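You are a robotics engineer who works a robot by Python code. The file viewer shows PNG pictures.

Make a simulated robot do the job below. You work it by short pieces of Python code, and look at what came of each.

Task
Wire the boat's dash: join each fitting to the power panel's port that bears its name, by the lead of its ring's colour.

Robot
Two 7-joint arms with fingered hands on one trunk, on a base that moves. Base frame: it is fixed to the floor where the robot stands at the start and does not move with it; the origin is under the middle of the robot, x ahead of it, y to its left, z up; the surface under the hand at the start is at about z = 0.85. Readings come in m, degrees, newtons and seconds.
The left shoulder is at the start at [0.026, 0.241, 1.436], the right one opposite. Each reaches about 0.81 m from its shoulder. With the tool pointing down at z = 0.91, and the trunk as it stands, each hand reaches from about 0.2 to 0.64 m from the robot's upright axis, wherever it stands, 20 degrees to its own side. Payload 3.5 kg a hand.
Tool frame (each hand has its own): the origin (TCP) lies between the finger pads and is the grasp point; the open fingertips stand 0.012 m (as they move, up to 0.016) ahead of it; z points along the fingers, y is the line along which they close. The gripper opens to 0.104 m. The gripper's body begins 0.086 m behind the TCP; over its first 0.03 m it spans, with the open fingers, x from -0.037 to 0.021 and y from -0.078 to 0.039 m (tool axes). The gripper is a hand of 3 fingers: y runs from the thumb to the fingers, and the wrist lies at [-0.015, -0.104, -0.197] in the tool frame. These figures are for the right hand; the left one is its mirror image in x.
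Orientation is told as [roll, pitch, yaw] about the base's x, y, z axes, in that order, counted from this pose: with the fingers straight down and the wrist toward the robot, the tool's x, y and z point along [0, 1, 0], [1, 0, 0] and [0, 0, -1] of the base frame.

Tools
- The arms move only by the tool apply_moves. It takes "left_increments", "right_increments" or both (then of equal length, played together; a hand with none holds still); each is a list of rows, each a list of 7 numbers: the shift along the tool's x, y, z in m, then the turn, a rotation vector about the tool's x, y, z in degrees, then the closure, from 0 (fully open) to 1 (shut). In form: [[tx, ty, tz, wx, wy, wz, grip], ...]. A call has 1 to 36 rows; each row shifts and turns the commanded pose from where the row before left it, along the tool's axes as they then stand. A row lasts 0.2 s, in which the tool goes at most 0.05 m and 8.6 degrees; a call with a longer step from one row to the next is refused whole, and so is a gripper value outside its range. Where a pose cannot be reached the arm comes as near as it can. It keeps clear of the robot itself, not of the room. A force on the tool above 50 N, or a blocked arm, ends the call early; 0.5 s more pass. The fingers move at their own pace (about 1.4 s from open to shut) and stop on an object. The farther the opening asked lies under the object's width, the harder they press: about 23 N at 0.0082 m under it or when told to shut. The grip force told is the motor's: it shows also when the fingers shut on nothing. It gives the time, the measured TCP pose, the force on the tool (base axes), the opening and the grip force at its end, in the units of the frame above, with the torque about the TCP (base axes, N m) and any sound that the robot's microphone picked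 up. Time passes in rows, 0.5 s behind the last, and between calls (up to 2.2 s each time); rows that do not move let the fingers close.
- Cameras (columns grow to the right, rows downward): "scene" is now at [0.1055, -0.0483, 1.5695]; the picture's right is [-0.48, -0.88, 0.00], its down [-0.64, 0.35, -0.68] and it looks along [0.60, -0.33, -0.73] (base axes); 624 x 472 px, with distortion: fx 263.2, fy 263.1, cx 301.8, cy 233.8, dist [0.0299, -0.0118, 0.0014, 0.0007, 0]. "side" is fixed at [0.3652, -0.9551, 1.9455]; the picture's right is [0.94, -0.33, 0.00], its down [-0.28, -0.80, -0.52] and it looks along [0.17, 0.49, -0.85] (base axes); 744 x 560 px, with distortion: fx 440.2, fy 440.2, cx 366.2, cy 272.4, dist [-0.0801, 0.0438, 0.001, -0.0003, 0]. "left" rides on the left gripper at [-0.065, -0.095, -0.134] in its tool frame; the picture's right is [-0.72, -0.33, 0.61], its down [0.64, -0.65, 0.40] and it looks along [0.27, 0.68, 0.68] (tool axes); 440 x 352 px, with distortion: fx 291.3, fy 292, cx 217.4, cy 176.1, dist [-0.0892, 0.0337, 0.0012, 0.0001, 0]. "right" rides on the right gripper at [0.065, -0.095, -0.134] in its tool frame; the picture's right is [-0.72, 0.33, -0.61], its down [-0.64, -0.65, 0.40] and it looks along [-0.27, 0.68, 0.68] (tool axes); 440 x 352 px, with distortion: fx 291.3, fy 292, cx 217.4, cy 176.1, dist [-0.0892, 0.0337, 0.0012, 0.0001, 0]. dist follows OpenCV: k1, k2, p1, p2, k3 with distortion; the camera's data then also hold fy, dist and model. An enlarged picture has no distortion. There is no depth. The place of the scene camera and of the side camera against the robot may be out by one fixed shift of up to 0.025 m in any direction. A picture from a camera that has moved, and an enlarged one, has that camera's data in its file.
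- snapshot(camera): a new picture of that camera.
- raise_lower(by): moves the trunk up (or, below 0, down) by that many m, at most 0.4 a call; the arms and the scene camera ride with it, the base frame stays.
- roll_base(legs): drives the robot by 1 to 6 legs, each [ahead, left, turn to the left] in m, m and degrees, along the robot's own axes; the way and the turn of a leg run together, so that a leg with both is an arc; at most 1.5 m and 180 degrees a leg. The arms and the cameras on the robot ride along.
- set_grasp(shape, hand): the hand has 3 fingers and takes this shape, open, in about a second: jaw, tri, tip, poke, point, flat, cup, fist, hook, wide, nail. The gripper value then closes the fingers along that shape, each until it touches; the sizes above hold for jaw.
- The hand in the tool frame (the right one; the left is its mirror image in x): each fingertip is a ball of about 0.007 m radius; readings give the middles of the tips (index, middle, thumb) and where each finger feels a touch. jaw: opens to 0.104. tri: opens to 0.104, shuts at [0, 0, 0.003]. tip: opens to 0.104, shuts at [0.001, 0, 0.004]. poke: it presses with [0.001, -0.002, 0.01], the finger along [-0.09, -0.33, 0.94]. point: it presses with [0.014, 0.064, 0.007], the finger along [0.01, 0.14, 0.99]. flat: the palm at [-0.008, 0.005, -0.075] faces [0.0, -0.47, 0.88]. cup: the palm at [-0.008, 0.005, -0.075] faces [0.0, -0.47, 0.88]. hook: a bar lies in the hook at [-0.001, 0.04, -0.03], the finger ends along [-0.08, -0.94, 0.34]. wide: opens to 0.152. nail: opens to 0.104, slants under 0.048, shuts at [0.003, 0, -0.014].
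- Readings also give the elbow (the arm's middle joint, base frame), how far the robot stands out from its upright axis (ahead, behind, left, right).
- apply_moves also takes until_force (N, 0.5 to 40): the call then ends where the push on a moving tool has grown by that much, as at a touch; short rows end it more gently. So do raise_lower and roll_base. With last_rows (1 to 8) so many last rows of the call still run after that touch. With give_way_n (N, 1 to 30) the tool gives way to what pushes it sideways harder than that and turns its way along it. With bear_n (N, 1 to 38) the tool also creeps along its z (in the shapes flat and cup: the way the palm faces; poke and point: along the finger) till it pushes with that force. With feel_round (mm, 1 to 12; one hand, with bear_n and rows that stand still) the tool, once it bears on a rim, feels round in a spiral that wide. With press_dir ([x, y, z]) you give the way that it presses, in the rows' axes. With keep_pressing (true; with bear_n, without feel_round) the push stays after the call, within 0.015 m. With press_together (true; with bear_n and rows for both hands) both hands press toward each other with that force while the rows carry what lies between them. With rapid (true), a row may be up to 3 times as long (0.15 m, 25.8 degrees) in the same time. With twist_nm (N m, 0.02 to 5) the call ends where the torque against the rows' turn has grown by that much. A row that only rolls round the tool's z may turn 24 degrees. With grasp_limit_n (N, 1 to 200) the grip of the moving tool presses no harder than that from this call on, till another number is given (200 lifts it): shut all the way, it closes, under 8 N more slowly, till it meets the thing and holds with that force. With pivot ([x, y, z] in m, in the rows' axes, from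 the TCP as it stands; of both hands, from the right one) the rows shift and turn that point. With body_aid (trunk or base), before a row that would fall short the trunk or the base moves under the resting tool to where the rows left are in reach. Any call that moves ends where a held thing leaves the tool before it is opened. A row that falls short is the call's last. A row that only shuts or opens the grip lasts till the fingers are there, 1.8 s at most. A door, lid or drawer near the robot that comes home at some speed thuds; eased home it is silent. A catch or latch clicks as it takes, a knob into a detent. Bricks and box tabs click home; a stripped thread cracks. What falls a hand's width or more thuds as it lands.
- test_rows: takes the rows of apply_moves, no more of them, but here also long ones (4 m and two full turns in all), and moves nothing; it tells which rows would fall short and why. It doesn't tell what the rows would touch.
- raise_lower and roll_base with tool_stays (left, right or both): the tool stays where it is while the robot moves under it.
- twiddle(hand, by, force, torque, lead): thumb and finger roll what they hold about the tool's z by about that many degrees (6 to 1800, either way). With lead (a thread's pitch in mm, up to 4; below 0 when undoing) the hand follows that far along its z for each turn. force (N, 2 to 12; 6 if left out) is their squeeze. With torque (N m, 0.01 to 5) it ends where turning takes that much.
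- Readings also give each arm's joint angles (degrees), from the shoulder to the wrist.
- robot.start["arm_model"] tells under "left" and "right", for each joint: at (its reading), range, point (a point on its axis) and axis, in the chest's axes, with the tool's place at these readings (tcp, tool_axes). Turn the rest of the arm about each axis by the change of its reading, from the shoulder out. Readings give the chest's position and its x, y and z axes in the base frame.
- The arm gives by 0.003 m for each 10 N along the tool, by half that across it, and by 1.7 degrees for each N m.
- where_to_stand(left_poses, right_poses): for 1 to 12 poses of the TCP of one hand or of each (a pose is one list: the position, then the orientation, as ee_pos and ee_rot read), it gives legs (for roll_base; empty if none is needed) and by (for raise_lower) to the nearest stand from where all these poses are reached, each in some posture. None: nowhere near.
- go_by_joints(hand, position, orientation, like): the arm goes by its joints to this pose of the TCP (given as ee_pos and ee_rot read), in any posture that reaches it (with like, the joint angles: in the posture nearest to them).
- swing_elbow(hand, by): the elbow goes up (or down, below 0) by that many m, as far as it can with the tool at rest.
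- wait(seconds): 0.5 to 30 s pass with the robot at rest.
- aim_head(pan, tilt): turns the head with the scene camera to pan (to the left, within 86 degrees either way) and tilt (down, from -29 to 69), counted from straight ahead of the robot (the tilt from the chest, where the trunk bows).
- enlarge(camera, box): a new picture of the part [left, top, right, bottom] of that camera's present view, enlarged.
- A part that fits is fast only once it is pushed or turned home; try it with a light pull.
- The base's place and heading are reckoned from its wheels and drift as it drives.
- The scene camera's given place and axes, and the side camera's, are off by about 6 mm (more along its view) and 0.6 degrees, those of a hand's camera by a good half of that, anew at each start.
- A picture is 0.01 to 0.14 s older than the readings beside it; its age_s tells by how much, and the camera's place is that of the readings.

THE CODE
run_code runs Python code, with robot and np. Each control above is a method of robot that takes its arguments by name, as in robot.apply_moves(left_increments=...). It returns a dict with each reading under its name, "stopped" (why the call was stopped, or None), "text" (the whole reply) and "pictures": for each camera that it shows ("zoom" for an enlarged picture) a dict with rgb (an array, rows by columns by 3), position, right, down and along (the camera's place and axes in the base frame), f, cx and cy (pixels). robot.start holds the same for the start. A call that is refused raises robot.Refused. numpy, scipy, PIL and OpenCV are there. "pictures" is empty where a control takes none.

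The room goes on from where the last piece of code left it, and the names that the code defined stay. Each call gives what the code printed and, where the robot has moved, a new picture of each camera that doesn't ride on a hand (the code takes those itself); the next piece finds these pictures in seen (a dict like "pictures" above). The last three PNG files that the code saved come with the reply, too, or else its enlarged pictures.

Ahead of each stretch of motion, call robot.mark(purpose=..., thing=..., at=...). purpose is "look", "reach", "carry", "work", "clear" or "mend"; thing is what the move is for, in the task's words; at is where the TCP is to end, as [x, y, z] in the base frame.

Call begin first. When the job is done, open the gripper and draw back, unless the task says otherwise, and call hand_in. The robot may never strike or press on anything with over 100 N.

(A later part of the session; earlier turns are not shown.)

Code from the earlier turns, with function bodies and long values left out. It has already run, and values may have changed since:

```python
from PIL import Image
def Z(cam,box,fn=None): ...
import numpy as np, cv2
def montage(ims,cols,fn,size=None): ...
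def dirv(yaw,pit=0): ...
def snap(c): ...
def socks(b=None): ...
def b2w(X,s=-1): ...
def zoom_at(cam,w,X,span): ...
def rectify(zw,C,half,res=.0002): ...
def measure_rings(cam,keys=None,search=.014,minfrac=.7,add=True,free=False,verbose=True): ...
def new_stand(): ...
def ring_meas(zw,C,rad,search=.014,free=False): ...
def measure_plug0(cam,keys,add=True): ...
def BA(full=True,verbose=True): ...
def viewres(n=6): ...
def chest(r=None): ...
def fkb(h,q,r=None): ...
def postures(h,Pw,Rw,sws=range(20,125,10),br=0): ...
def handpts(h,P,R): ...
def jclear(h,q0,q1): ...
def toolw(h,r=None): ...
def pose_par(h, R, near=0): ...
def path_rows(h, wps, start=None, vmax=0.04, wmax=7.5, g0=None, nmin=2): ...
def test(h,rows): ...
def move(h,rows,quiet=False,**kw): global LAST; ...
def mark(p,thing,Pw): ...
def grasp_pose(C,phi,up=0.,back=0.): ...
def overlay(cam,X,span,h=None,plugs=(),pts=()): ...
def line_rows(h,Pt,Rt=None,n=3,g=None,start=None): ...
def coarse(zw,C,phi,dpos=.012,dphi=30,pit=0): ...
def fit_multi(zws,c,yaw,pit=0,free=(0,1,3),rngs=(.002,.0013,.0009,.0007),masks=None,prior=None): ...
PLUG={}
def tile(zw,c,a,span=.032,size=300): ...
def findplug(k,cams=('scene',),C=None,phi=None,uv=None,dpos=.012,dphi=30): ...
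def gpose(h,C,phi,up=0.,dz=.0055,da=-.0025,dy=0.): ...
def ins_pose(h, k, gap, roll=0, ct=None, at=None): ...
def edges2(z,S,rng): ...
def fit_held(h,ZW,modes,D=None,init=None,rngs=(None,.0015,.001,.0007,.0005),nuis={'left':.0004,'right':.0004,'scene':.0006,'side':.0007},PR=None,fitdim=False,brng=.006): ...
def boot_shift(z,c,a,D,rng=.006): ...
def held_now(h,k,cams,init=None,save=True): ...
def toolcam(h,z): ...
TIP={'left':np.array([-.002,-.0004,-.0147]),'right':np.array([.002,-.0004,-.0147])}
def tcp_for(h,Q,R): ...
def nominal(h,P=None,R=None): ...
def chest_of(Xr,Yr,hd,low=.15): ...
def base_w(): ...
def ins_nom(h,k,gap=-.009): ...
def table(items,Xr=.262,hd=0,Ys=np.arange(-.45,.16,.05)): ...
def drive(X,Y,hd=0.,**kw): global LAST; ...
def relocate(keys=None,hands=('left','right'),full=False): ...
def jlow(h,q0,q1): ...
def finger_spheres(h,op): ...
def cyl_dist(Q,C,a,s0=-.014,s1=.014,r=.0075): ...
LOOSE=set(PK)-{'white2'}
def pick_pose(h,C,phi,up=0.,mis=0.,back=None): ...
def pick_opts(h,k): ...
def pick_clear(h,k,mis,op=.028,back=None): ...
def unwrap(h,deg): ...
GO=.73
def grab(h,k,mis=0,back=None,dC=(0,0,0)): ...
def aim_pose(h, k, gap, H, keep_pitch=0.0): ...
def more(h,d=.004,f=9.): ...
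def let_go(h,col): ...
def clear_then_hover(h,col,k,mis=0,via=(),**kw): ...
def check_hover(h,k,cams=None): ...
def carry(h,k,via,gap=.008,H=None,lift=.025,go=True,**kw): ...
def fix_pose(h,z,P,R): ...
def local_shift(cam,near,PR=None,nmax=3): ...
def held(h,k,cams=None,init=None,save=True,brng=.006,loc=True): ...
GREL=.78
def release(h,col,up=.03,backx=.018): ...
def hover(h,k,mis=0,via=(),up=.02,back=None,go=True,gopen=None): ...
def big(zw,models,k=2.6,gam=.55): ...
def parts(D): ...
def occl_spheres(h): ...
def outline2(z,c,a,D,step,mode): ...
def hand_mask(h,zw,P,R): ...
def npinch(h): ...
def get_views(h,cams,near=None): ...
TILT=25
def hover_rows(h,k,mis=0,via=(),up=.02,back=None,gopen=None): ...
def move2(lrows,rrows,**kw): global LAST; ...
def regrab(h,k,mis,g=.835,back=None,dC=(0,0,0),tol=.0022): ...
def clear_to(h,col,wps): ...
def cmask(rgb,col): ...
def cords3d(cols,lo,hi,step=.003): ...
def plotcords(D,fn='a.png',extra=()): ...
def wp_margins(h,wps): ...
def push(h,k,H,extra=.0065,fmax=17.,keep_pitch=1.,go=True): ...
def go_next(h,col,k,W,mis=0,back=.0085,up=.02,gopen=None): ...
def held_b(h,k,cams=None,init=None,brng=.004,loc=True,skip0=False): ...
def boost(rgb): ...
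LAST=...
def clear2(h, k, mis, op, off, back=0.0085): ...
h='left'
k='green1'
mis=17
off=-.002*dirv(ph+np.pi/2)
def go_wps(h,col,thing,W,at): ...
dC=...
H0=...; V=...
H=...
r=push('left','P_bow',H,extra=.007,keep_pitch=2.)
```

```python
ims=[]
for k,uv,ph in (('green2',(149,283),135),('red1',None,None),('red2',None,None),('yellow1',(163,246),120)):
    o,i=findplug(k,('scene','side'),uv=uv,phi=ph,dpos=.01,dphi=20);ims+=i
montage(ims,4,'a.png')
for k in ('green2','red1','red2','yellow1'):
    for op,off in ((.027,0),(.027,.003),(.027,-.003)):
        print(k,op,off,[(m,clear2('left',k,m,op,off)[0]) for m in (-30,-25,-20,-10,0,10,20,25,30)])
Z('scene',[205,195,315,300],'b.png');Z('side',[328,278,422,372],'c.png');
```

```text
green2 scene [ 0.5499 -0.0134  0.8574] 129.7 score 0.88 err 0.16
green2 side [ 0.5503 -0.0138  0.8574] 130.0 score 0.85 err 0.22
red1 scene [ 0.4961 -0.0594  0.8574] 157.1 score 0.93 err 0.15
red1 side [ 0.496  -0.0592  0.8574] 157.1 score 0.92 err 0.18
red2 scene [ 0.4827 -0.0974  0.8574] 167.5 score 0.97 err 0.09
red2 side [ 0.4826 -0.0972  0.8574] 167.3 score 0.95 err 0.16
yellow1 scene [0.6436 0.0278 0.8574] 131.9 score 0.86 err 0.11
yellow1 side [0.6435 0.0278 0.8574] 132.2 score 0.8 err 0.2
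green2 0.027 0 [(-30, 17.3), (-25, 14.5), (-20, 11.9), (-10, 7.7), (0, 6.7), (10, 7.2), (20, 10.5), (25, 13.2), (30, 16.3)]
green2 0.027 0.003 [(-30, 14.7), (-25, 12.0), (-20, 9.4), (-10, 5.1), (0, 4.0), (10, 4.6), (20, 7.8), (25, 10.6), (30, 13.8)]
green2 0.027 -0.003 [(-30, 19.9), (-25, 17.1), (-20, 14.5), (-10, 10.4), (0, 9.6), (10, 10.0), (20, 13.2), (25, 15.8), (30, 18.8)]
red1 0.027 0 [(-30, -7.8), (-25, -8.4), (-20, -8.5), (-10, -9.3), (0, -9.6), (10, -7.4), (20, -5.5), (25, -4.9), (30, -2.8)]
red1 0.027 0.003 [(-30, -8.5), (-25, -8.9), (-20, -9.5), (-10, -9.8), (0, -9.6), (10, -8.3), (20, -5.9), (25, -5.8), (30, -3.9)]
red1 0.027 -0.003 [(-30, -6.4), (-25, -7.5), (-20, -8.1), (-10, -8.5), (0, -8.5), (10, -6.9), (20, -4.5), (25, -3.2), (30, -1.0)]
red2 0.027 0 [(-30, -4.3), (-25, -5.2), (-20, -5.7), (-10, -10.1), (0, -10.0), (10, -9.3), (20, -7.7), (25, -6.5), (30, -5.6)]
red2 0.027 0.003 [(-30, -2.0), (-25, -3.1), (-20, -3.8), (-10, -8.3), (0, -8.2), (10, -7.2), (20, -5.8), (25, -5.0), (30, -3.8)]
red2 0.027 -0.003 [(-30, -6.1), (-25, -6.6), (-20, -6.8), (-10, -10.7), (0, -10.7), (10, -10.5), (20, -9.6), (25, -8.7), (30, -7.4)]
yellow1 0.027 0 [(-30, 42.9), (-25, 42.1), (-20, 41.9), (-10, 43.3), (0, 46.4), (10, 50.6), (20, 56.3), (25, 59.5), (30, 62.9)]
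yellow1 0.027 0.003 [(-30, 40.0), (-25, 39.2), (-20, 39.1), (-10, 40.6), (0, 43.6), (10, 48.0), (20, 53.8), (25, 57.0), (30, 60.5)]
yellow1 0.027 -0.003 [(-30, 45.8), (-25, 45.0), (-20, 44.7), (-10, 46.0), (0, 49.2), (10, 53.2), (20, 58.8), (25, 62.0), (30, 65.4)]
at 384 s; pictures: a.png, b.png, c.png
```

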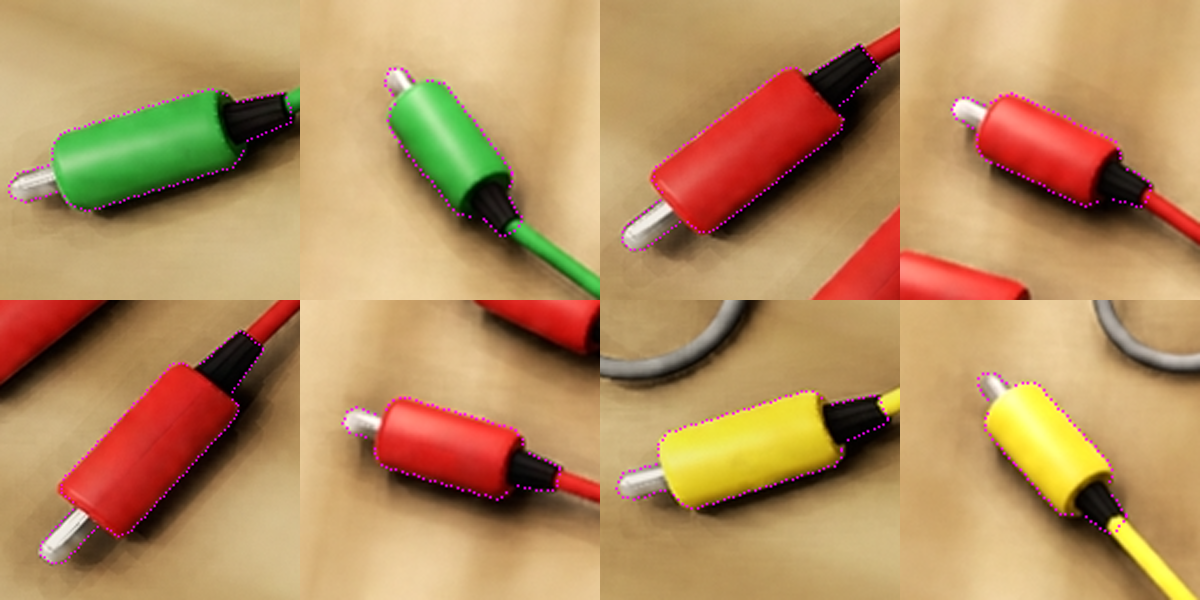

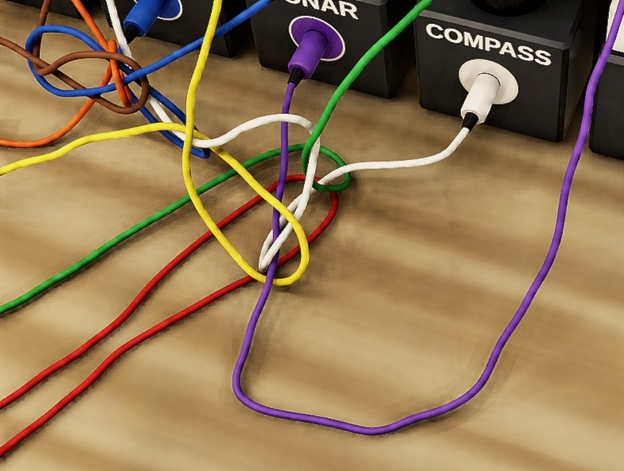

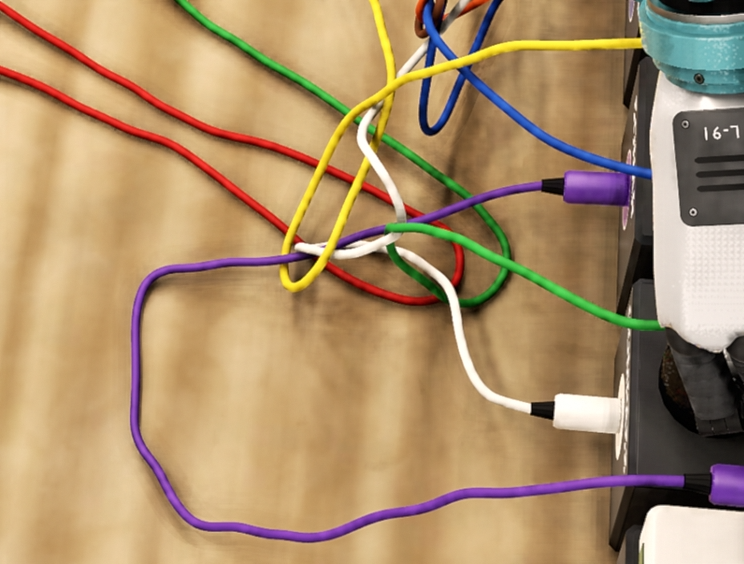

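```python
def clear3(h,k,mis,op,off,back,dz,C0=None):
    C,ph=PLUG[k];P,R=pick_pose(h,C+off*dirv(ph+np.pi/2),ph,0,mis,back);S=finger_spheres(h,op);Q=P+[0,0,dz]+S[:,:3]@R.T;best=9
    for j in LOOSE-{k}:
        c,a=PLUG[j][0],dirv(PLUG[j][1])
        for s0,s1,r_ in ((-.014,.014,.0075),(-.0237,-.014,.0036),(.014,.023,.0026)):
            best=min(best,(cyl_dist(Q,c,a,s0,s1,r_)-S[:,3]).min())
    return best,(cyl_dist(Q,C,dirv(ph))-S[:,3]).min(),(Q[5]-C)@dirv(ph)
for mis,back in ((0,.008),(-10,.008),(-15,.007),(-20,.006),(-20,.008)):
    for off in (.003,.005,.008,.011,.014,.017):
        dz=next(d for d in np.arange(0,.02,.0005) if clear3('left','red2',mis,.027,off,back,d)[0]>.0003)
        c=clear3('left','red2',mis,.027,off,back,dz)
        print(mis,back,'off',off,'dz needed',round(dz*1000,1),'own',round(c[1]*1000,1),'index along',round(c[2]*1000,1))
```

```text
0 0.008 off 0.003 dz needed 10.0 own 6.1 index along -7.7
0 0.008 off 0.005 dz needed 9.0 own 3.9 index along -7.7
0 0.008 off 0.008 dz needed 7.0 own 0.3 index along -7.7
0 0.008 off 0.011 dz needed 5.0 own -3.3 index along -7.7
0 0.008 off 0.014 dz needed 2.5 own -7.1 index along -7.7
0 0.008 off 0.017 dz needed 0.0 own -10.6 index along -7.7
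-10 0.008 off 0.003 dz needed 10.0 own 5.9 index along -11.4
-10 0.008 off 0.005 dz needed 9.5 own 3.9 index along -11.4
-10 0.008 off 0.008 dz needed 7.5 own 0.3 index along -11.4
-10 0.008 off 0.011 dz needed 4.5 own -3.8 index along -11.4
-10 0.008 off 0.014 dz needed 1.5 own -7.6 index along -11.4
-10 0.008 off 0.017 dz needed 0.0 own -10.1 index along -11.4
-15 0.007 off 0.003 dz needed 10.0 own 5.6 index along -12.3
-15 0.007 off 0.005 dz needed 9.0 own 3.3 index along -12.3
-15 0.007 off 0.008 dz needed 6.5 own -0.5 index along -12.3
-15 0.007 off 0.011 dz needed 3.0 own -4.7 index along -12.3
-15 0.007 off 0.014 dz needed 0.0 own -8.2 index along -12.3
-15 0.007 off 0.017 dz needed 0.0 own -9.2 index along -12.3
-20 0.006 off 0.003 dz needed 9.0 own 4.6 index along -13.0
-20 0.006 off 0.005 dz needed 8.0 own 2.4 index along -13.0
-20 0.006 off 0.008 dz needed 5.0 own -1.7 index along -13.0
-20 0.006 off 0.011 dz needed 0.0 own -5.8 index along -13.0
-20 0.006 off 0.014 dz needed 0.0 own -8.5 index along -13.0
-20 0.006 off 0.017 dz needed 0.0 own -8.5 index along -13.0
-20 0.008 off 0.003 dz needed 8.0 own 4.2 index along -15.0
-20 0.008 off 0.005 dz needed 6.5 own 1.7 index along -15.0
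-20 0.008 off 0.008 dz needed 3.5 own -2.1 index along -15.0
-20 0.008 off 0.011 dz needed 0.0 own -5.5 index along -15.0
-20 0.008 off 0.014 dz needed 0.0 own -6.5 index along -15.0
-20 0.008 off 0.017 dz needed 0.0 own -6.5 index along -15.0
at 384 s; pictures: none, as the robot has not moved
```

```python
h='left';k='red2';C,ph=PLUG[k];mis=-22;bk=.0055;nl=dirv(ph+np.pi/2)
for off in (.004,.005,.006,.007,.008,.009,.010,.011,.012):
    dz=next(d for d in np.arange(0,.02,.0005) if clear3(h,k,mis,.027,off,bk,d)[0]>.0003);c=clear3(h,k,mis,.027,off,bk,dz)
    print('off',off,'dz needed',round(dz*1000,1),'own',round(c[1]*1000,1),'index along',round(c[2]*1000,1))
G1,_=pick_pose(h,C+.0045*nl,ph,.02,mis,bk);phd=np.degrees(ph)+mis;print(G1,phd)
pre,v0=release(h,'green')
W=[[.755,-.255,1.06,10,14,0,GREL],[.645,-.11,1.0,55,10,0,.75],[.545,-.05,.915,115,18,0,GO],[*(G1+[.008,.008,.018]),phd-4,TILT,0,GO],[*G1,phd,TILT,0,GO]]
print(wp_margins(h,W));rows=path_rows(h,[v0]+W);print(len(rows),robot.test_rows(left_increments=rows)['text'])
```

```text
off 0.004 dz needed 8.0 own 3.0 index along -13.2
off 0.005 dz needed 7.0 own 1.7 index along -13.2
off 0.006 dz needed 6.0 own 0.3 index along -13.2
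off 0.007 dz needed 5.0 own -1.0 index along -13.2
off 0.008 dz needed 3.5 own -2.4 index along -13.2
off 0.009 dz needed 2.0 own -3.8 index along -13.2
off 0.01 dz needed 0.0 own -5.0 index along -13.2
off 0.011 dz needed 0.0 own -6.0 index along -13.2
off 0.012 dz needed 0.0 own -7.0 index along -13.2
[ 0.4887 -0.103   0.866 ] 145.4712591252962
[33, 10, 1, 6, 8]
24 every row is in reach
left fingertips at the last pose, as now bent (base frame): [[0.411, -0.302, 0.877], [0.404, -0.315, 0.925], [0.391, -0.314, 0.88]]
at 384 s; pictures: scene, side
```

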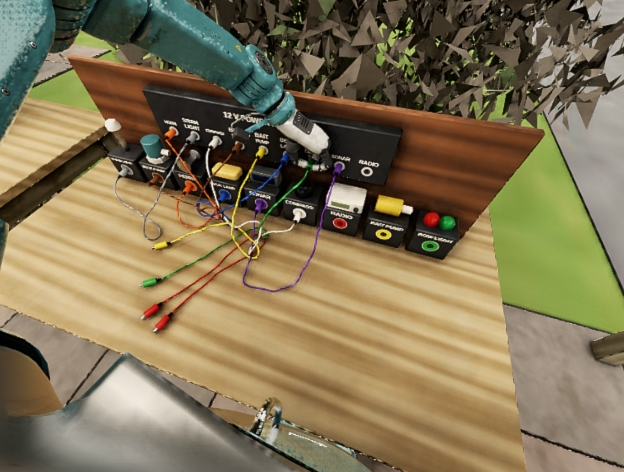

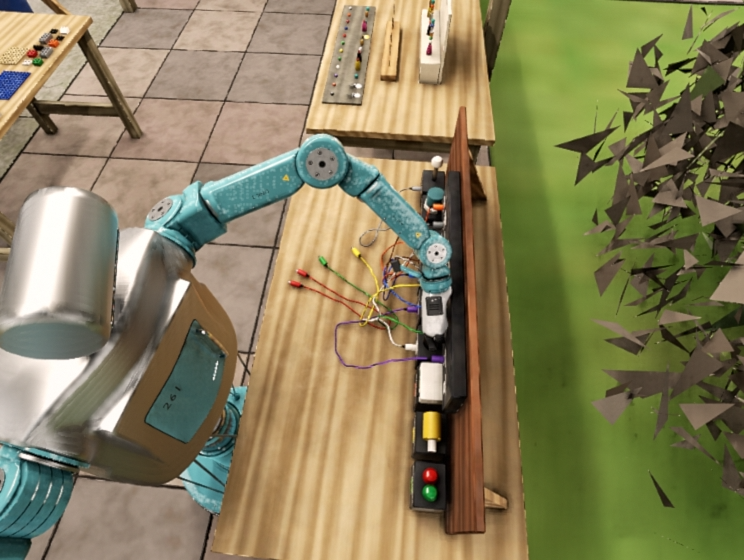

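```python
r=go_wps(h,'green','red lead',W,pick_pose(h,C+.011*nl,ph,0,mis,bk)[0])
if r:
    dC=check_hover(h,k,(h,'side','scene'))
    Image.fromarray(overlay(h,C,.14,h,[(PLUG[j][0],dirv(PLUG[j][1])) for j in ('red1','red2')])).save('b.png')
```

```text
24 rows: every row is in reach
t 390.3 stopped None
left [0.3927, -0.2967, 0.8662] [25.0, -0.4, 31.1] F [0.1, 1.1, 0.4] open 0.028 gf 0.1 q [32.0, 67.7, -84.4, 134.9, 26.7, -115.2, 131.2]
  * left joints allow a turn about the tool's z of : [100.0, 0.0]
err [0.3 1.3 0. ] elbow [0.446 0.026 1.159]
red2 left [ 0.4827 -0.0962  0.8574] 165.2 score 0.67 err 0.16
red2 side [ 0.4872 -0.0958  0.8574] 163.7 score 0.33 err 0.62
red2 scene [ 0.4824 -0.0974  0.8574] 166.8 score 0.55 err 0.21
hand cam - planned [0.  1.2 0. ] -2.2
at 390 s; pictures: scene, side, a.png, b.png
```

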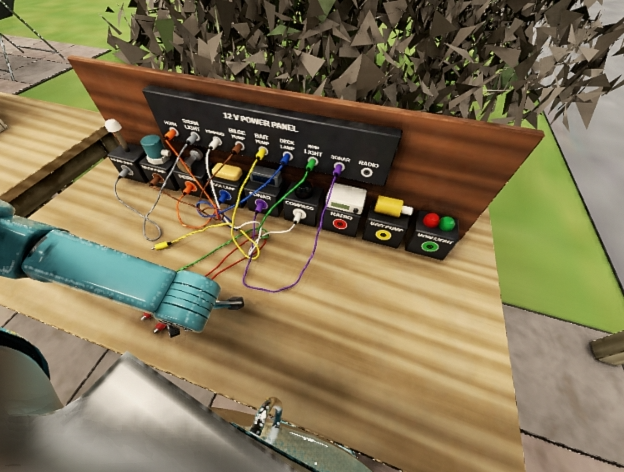

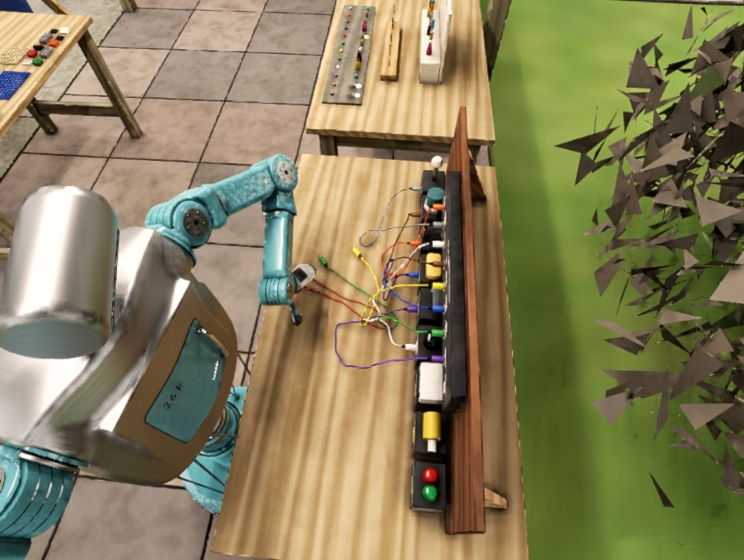

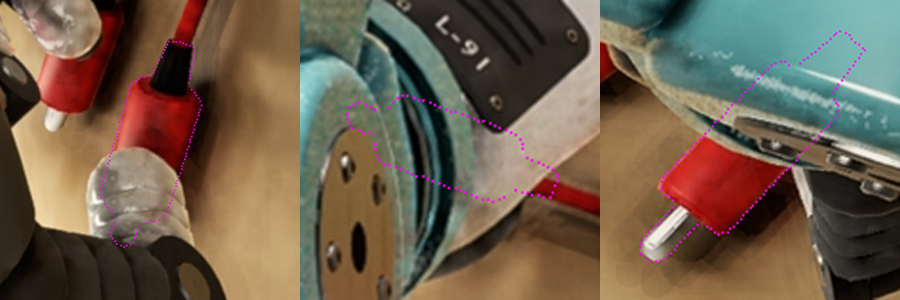

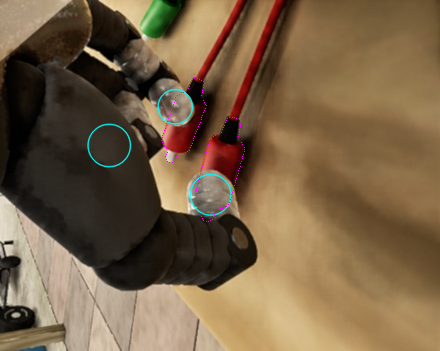

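```python
pts=[(.0045,.013),(.005,.0085),(.0063,.0055),(.008,.0038),(.0098,.0018),(.011,-.0002),(.0112,-.0025),(.0112,-.005)]
rows=[];st=toolw(h)
for o_,dz in pts:
    G,Rg=pick_pose(h,C+o_*nl+dC*.3,ph,0,mis,bk);rows+=line_rows(h,G+[0,0,dz],Rg,1,start=st);st=(G+[0,0,dz],Rg)
if test(h,rows):
    r=move(h,rows,quiet=True,until_force=2.5);P,R=toolw(h);dz=P[2]-G[2]
    print('touch',r.get(h+'_touch'),'dz',round(dz*1000,1),'err',np.round((P-G)[:2]*1000,1),bool(r['stopped']),r[h+'_wrist_force'])
    o,i=findplug('red2',(h,),C=C+.005*nl,dpos=.007,dphi=25);montage(i,2,'a.png')
    c2,p2=PLUG['red2'];pin=P+R@TIP[h];print('pinch behind centre',round((c2-pin)@dirv(p2)*1000,1),'lateral',round((c2-pin)@dirv(p2+np.pi/2)*1000,1),'yaw mis',round(np.degrees(ph-p2)+mis,1))
    Image.fromarray(overlay(h,C,.12,h,[(PLUG[j][0],dirv(PLUG[j][1])) for j in ('red1','red2')])).save('b.png')
```

```text
8 rows: every row is in reach
touch [[-0.0055, 0.0167, -0.0064], None, None] dz 0.0 err [0.4 0.1] True [-0.3, -0.4, 1.4]
red2 left [ 0.4827 -0.1035  0.8574] 159.3 score 0.77 err 0.25
pinch behind centre 5.3 lateral -3.6 yaw mis -13.8
at 393 s; pictures: scene, side, a.png, b.png
```

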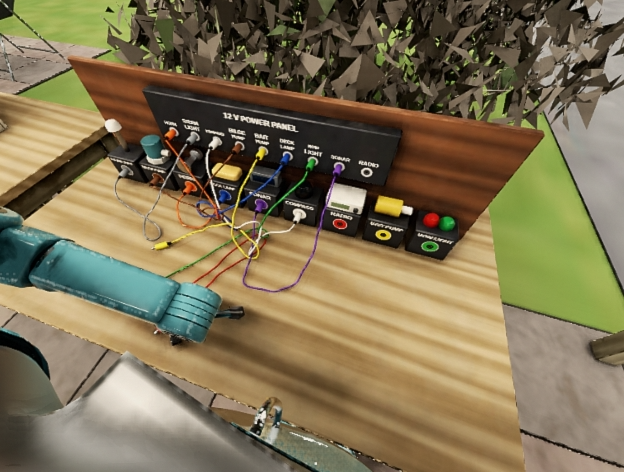

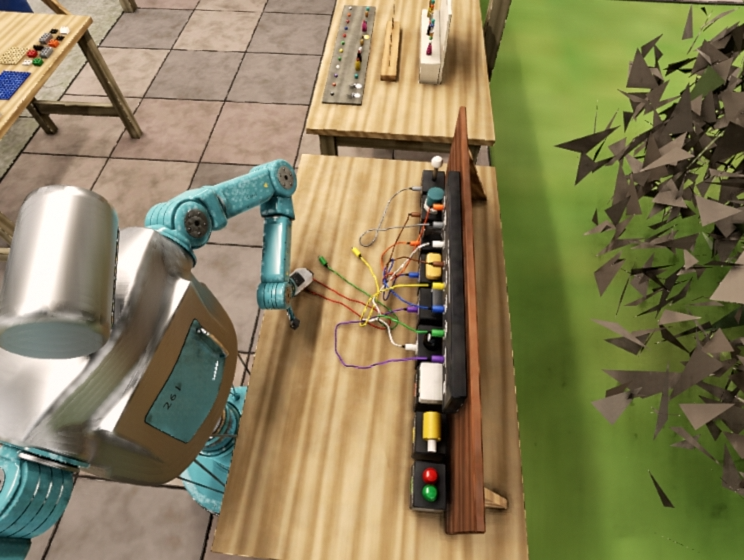

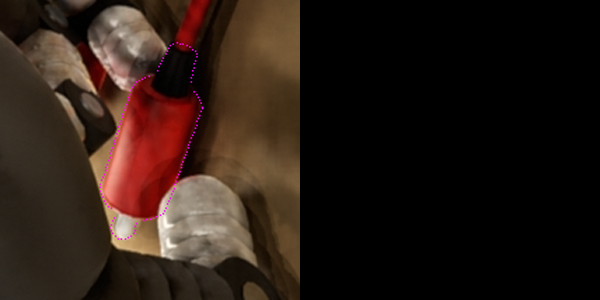

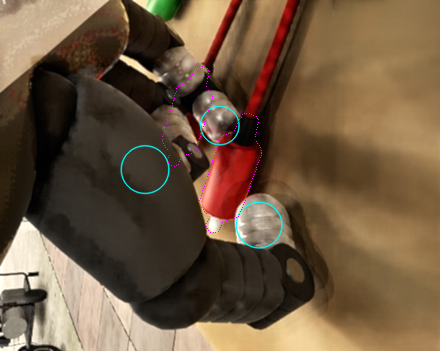

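```python
P,R=toolw(h)
rows=line_rows(h,P-dirv(p2)*.002,R,1)+[[0,0,0,0,0,0,1.]]
r=move(h,rows,bear_n=2.,press_dir=[float(v) for v in R.T@[0,0,-1]],grasp_limit_n=200.);LOOSE.discard('red2')
if r[h+'_opening']>.005:
    H0=held(h,None);print(np.round(H0['x'],4))
    for V in ([[.56,-.17,.895,122,20,0,1],[.635,-.31,.92,66,14,0,1],[.71,-.44,.91,18,18,0,1],[.765,-.425,.888,3,21,0,1]],
              [[.57,-.16,.895,110,14,0,1],[.64,-.31,.92,50,12,0,1],[.71,-.44,.91,14,18,0,1],[.765,-.425,.888,3,21,0,1]]):
        print(wp_margins(h,V));carry(h,'F_radio',via=V,H=H0,vmax=.03,go=False,lift=.018)
```

```text
t 394.8 stopped None
left [0.3839, -0.2958, 0.8459] [25.4, 0.2, 31.1] F [0.5, -1.1, 0.1] open 0.0102 gf 9.8 q [29.8, 65.6, -85.2, 132.0, 24.7, -113.6, 131.9]
  * left_touch : [[-0.0021, 0.006, -0.0113], None, [-0.0014, -0.0077, -0.0117]]
  * left joints allow a turn about the tool's z of : [100.0, -30.0]
held: along,y,up mm [ 8.9 -0.5 -0. ] yaw,pitch [-7.8  2.4] sd [1.2 0.9] tip sd y,z 0.86 0.69 nuis [-0.1  0.4]
[ 0.0089 -0.0005 -0.     -0.1365  0.0425 -0.0001  0.0004]
[5, 6, 32, 48]
25 rows: every row is in reach
[2, 7, 32, 48]
25 rows: every row is in reach
at 395 s; pictures: scene, side, a.png
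```

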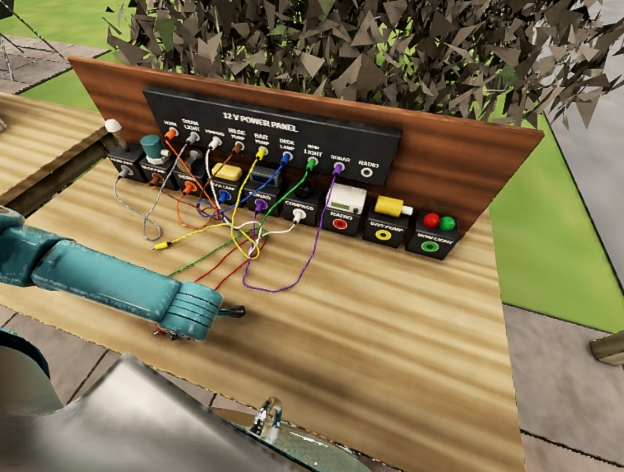

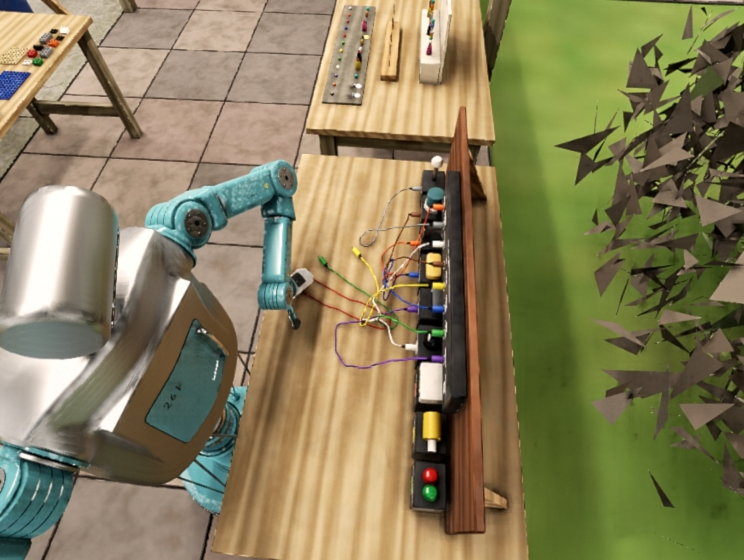

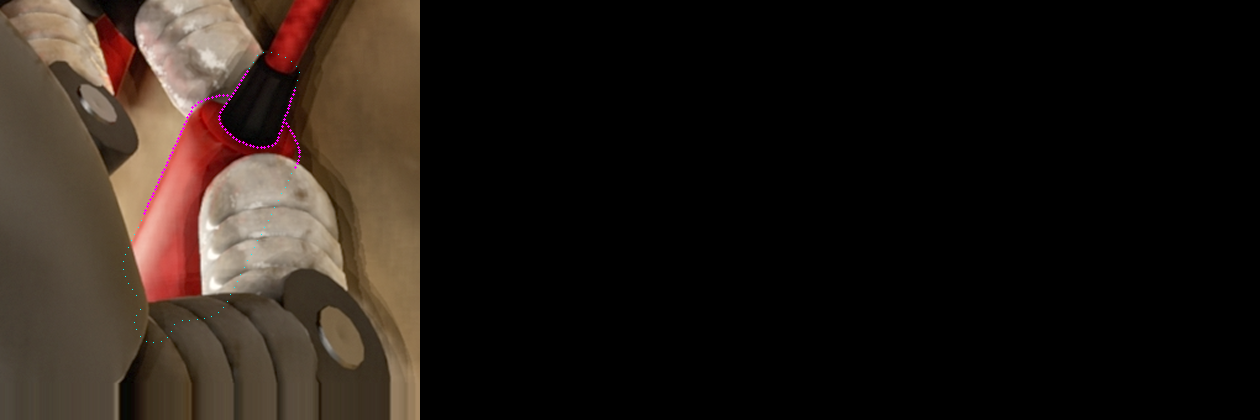

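```python
V=[[.56,-.17,.895,122,20,0,1],[.635,-.31,.92,66,14,0,1],[.71,-.44,.91,18,18,0,1],[.76,-.425,.888,3,21,0,1]]
r=carry(h,'F_radio',via=V,H=H0,vmax=.03,lift=.018)
if r: H=held(h,'F_radio',(h,'scene'),H0['x']);z=Z('scene',[130,130,410,340],'b.png')
```

```text
25 rows: every row is in reach
t 400.3 stopped None
left [0.5546, -0.6774, 0.8841] [21.1, -0.2, -114.4] F [-0.8, -0.6, -0.2] open 0.0086 gf 10.3 q [99.7, 30.4, -143.9, 88.7, 55.8, 3.6, 8.1]
  * left_touch : [[-0.0021, 0.0056, -0.0128], None, [-0.0031, -0.0081, -0.0139]]
  * left joints allow a turn about the tool's z of : [0.0, -250.0]
   left shift [-0.  -0.   0.1] ['F_bow']
   scene shift [0.  0.2 0.1] ['F_bait', 'P_sonar', 'P_radio']
held: along,y,up mm [ 9.9  0.2 -1.1] yaw,pitch [-8.   3.9] sd [0.9 0.7] tip sd y,z 0.59 0.58 nuis [0.1 0.5 1.1 0.1]
tip-socket mm [-9.5  5.   2.7] axis deg [ 8.  -0.1]
at 402 s; pictures: scene, side, a.png, b.png
```

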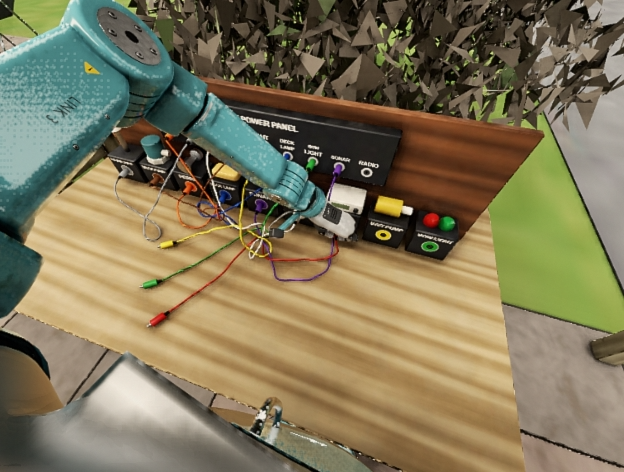

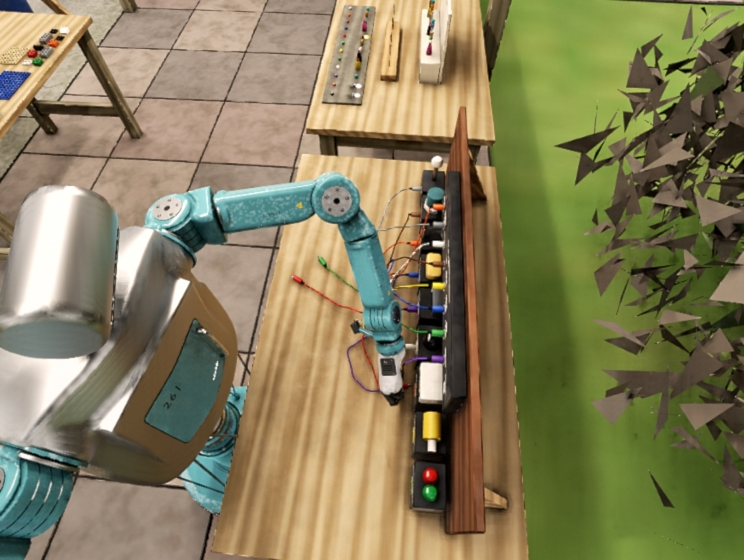

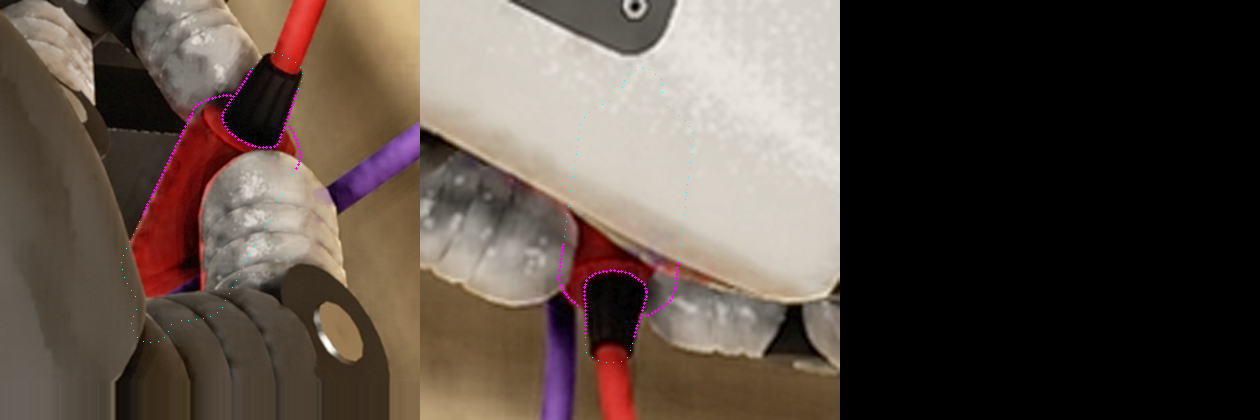

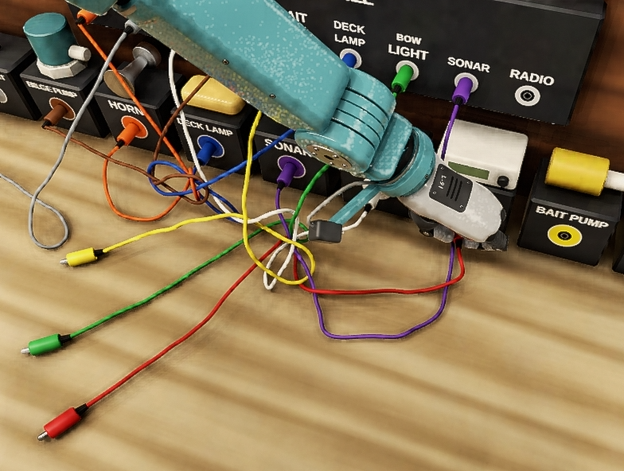

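```python
p=snap('left');Image.fromarray((255*(p['rgb']/255.)**.7).astype(np.uint8)).resize((1100,880),Image.BICUBIC).save('a.png')
Z('side',[372,345,452,420],'b.png');Z('scene',[305,160,385,270],'c.png');
```

```text
at 405 s; pictures: a.png, b.png, c.png
```

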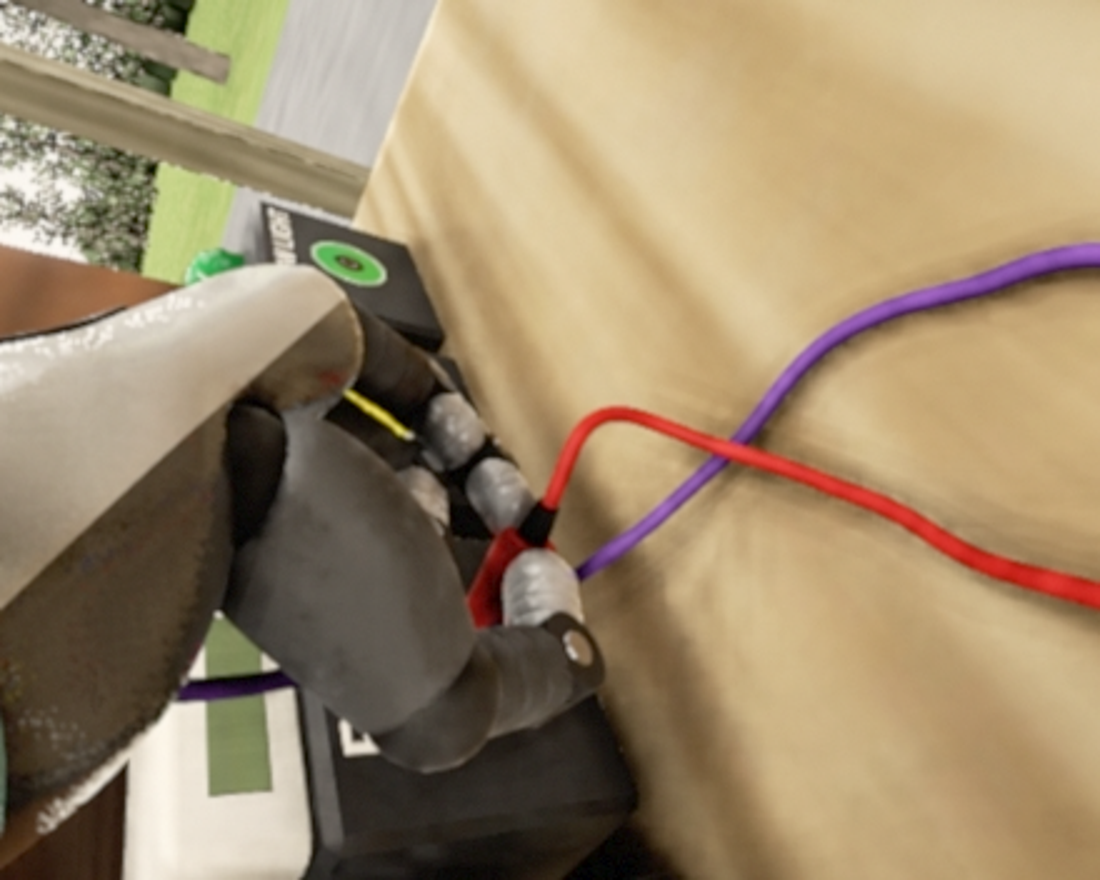

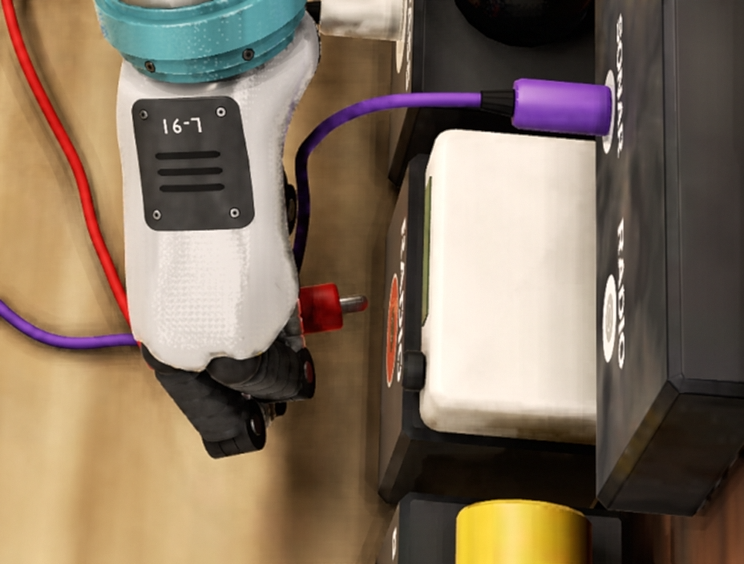

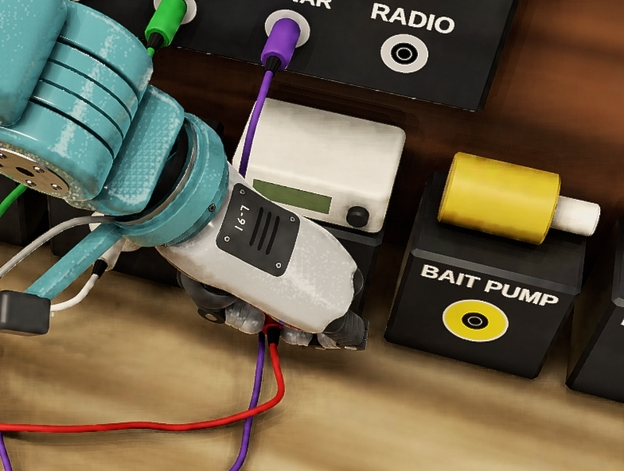

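```python
H=held(h,'F_radio',(h,'scene','side'),H['x'])
push(h,'F_radio',H,extra=.007,go=False)
print([(p[0],p[1]) for p in postures(h,*aim_pose(h,'F_radio',-.009,H,1.),range(20,150,10))],b2w(np.array(LAST['left_elbow'])))
```

```text
left shift [ 0.  -0.   0.1] ['F_bow']
   scene shift [0.  0.2 0.1] ['F_bait', 'P_sonar', 'P_radio']
held: along,y,up mm [10.  -0.1 -0.9] yaw,pitch [-10.2   5.4] sd [0.7 0.6] tip sd y,z 0.54 0.56 nuis [ 0.1  0.5  1.  -0. ]
held: along,y,up mm [10.6  0.1 -1.2] yaw,pitch [-11.9   6.9] sd [0.4 0.4] tip sd y,z 0.38 0.47 nuis [0.1 0.3 0.7 0.2 0.8 0.1]
tip-socket mm [-9.4  7.3  4.2] axis deg [11.7  2.8]
12 rows: every row is in reach
[(35, 20), (40, 30), (46, 40), (52, 50), (56, 60), (59, 70), (61, 80), (58, 90), (46, 100), (33, 110), (15, 120), (-8, 130), (0, 140)] [ 0.6247 -0.1346  1.2845]
at 410 s; pictures: scene, side, a.png
```

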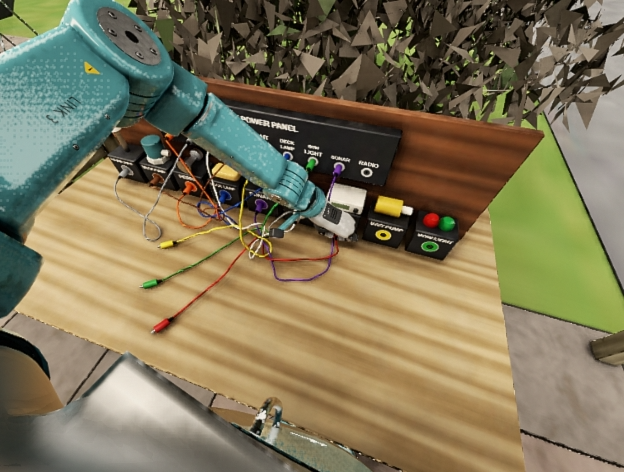

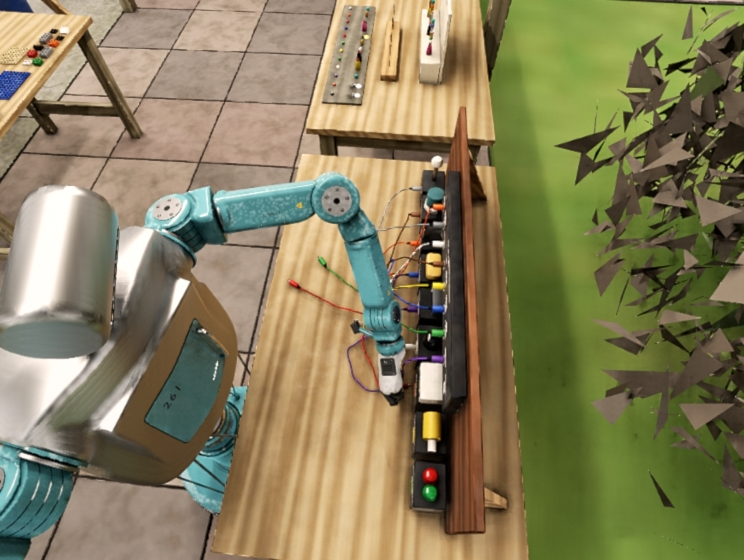

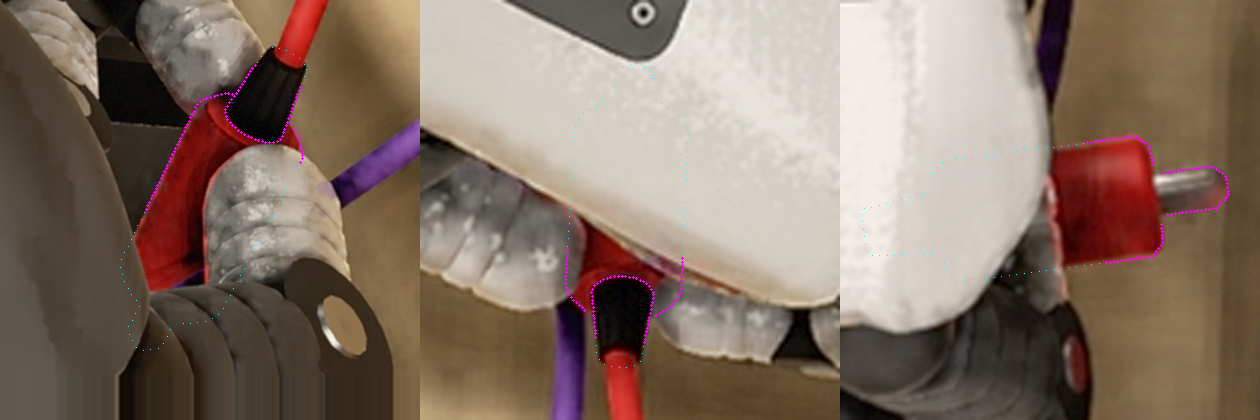

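```python
P,R=H['PR'];P1,R1=aim_pose(h,'F_radio',.004,H,1.);mark('work','red lead',P1+[.013,0,0])
r=move(h,line_rows(h,P1,R1,4,start=(P,R)))
H=held(h,'F_radio',(h,'scene','side'),H['x'],brng=.003);montage(H['ims'],3,'b.png')
d=H['c']+H['a']*.023-socks()['F_radio']
if abs(d[1])<.004 and abs(d[2])<.004 and r[h+'_opening']>.005:
    H['ct']=H['ct']+H['PR'][1].T@np.array([0,-.0003,0])
    r=push(h,'F_radio',H,extra=.0075)
    if r: H2=held(h,'F_radio',(h,'scene'),H['x'])
```

```text
t 411.6 stopped None
left [0.5564, -0.681, 0.8794] [19.5, -0.3, -126.1] F [-1.2, 0.6, 0.0] open 0.0086 gf 10.4 q [99.8, 26.9, -147.0, 79.7, 19.3, 18.7, 39.7]
  * left_touch : [[-0.0024, 0.0061, -0.0128], None, [-0.0019, -0.0089, -0.0133]]
  * left joints allow a turn about the tool's z of : [250.0, -270.0]
   left shift [0. 0. 0.] []
   scene shift [0.2 0.3 0. ] ['F_bait', 'F_compass', 'P_sonar']
held: along,y,up mm [10.3 -0.3 -0.7] yaw,pitch [-11.9   6.5] sd [0.8 0.6] tip sd y,z 0.56 0.56 nuis [ 0.2  0.4  0.6 -0.4]
held: along,y,up mm [10.8 -0.2 -1. ] yaw,pitch [-12.6   7.1] sd [0.4 0.4] tip sd y,z 0.37 0.46 nuis [ 0.2  0.1  0.4 -0.2  1.1  0.2]
tip-socket mm [-3.9 -0.2 -0.7] axis deg [0.6 1.4]
10 rows: every row is in reach
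t 414.5 stopped None
left [0.5679, -0.6855, 0.8791] [18.7, -0.4, -127.1] F [-13.2, 4.4, 0.4] open 0.0074 gf 23.2 q [94.3, 28.6, -138.6, 72.8, -1.4, 23.4, 55.5]
  * left_touch : [[-0.0017, 0.0064, -0.0112], None, [-0.0021, -0.0074, -0.0133]]
  * left joints allow a turn about the tool's z of : [250.0, -250.0]
  * heard : snap
F [-13.8  -1.4   0.4] heard snap
tip [ 9.1 -0.8 -1.5]
   left shift [0. 0. 0.] []
   scene shift [0.  0.2 0.2] ['F_bait', 'F_compass', 'P_sonar']
held: along,y,up mm [ 9.6  0.2 -0.1] yaw,pitch [-9.5  4.2] sd [1.  0.7] tip sd y,z 0.64 0.59 nuis [ 0.3  0.2  0.9 -0.6]
tip-socket mm [ 7.7 -2.5 -2.2] axis deg [-3.3 -2.1]
at 414 s; pictures: scene, side, b.png, a.png
```

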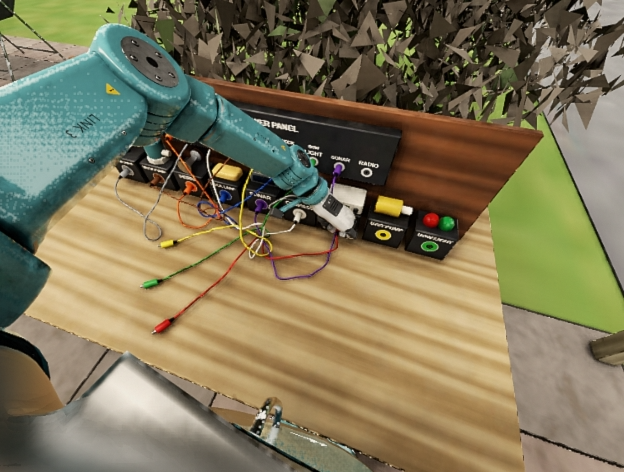

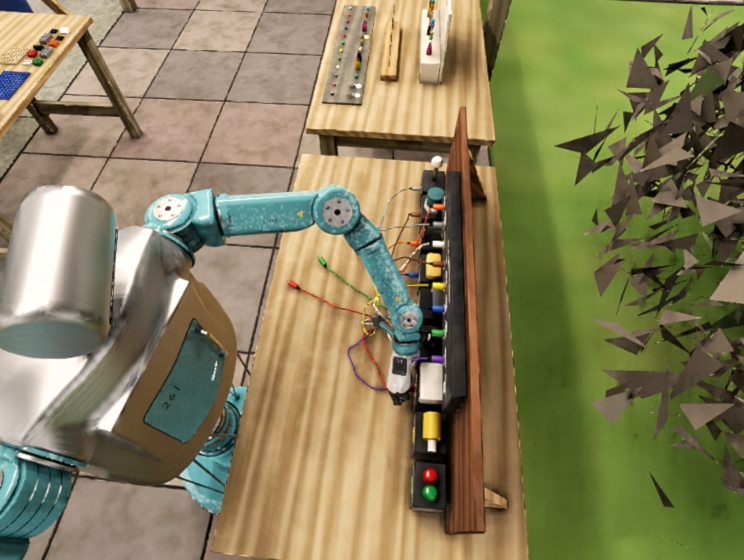

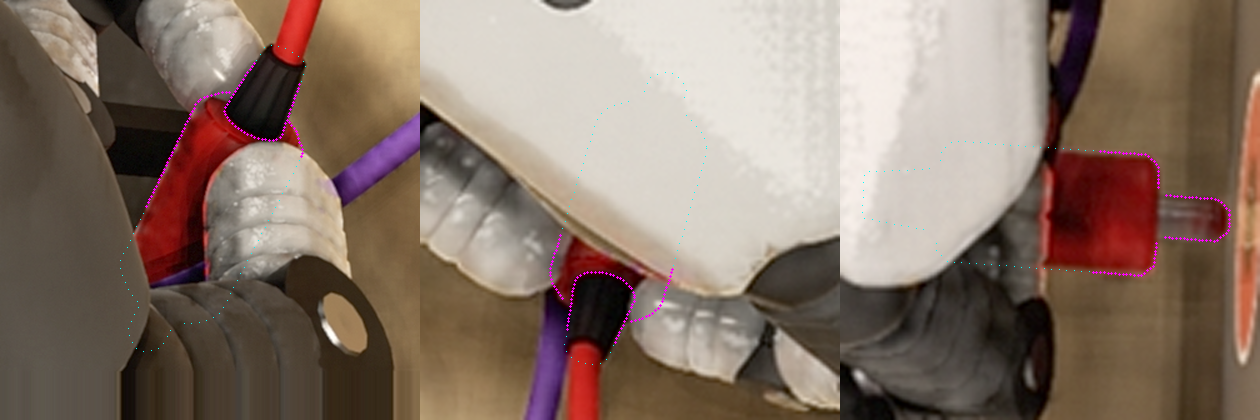

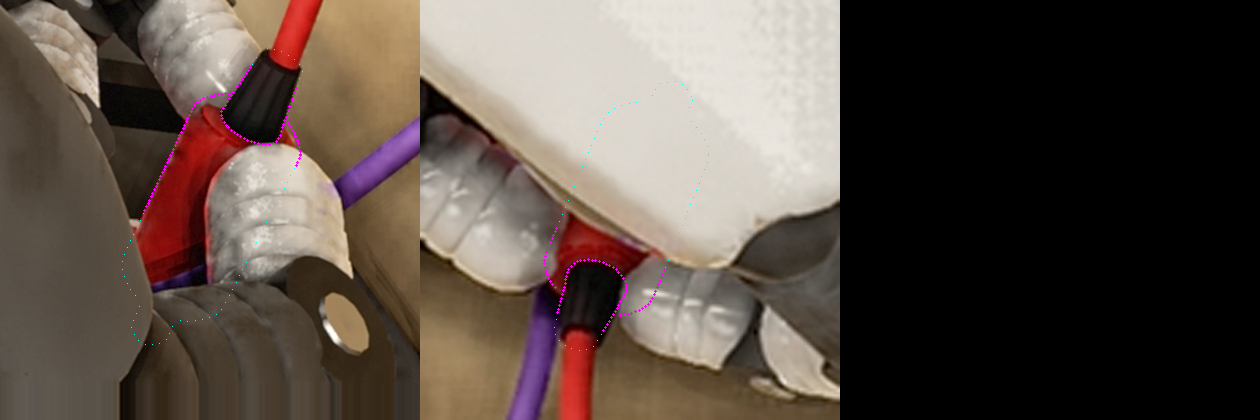

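```python
ims=[]
for k,uv,ph in (('yellow1',(168,243),130),('green2',(150,284),130),('red1',(162,326),155)):
    o,i=findplug(k,('scene',),uv=uv,phi=ph,dpos=.01,dphi=25);ims+=i
Z('scene',[130,170,290,290],'a.png');Z('side',[335,205,435,345],'b.png')
```

```text
yellow1 scene [0.6535 0.0185 0.8574] 128.3 score 0.83 err 0.08
green2 scene [ 0.5484 -0.0146  0.8574] 129.9 score 0.94 err 0.2
red1 scene [ 0.4766 -0.1003  0.8574] 151.0 score 0.97 err 0.15
at 414 s; pictures: a.png, b.png
```

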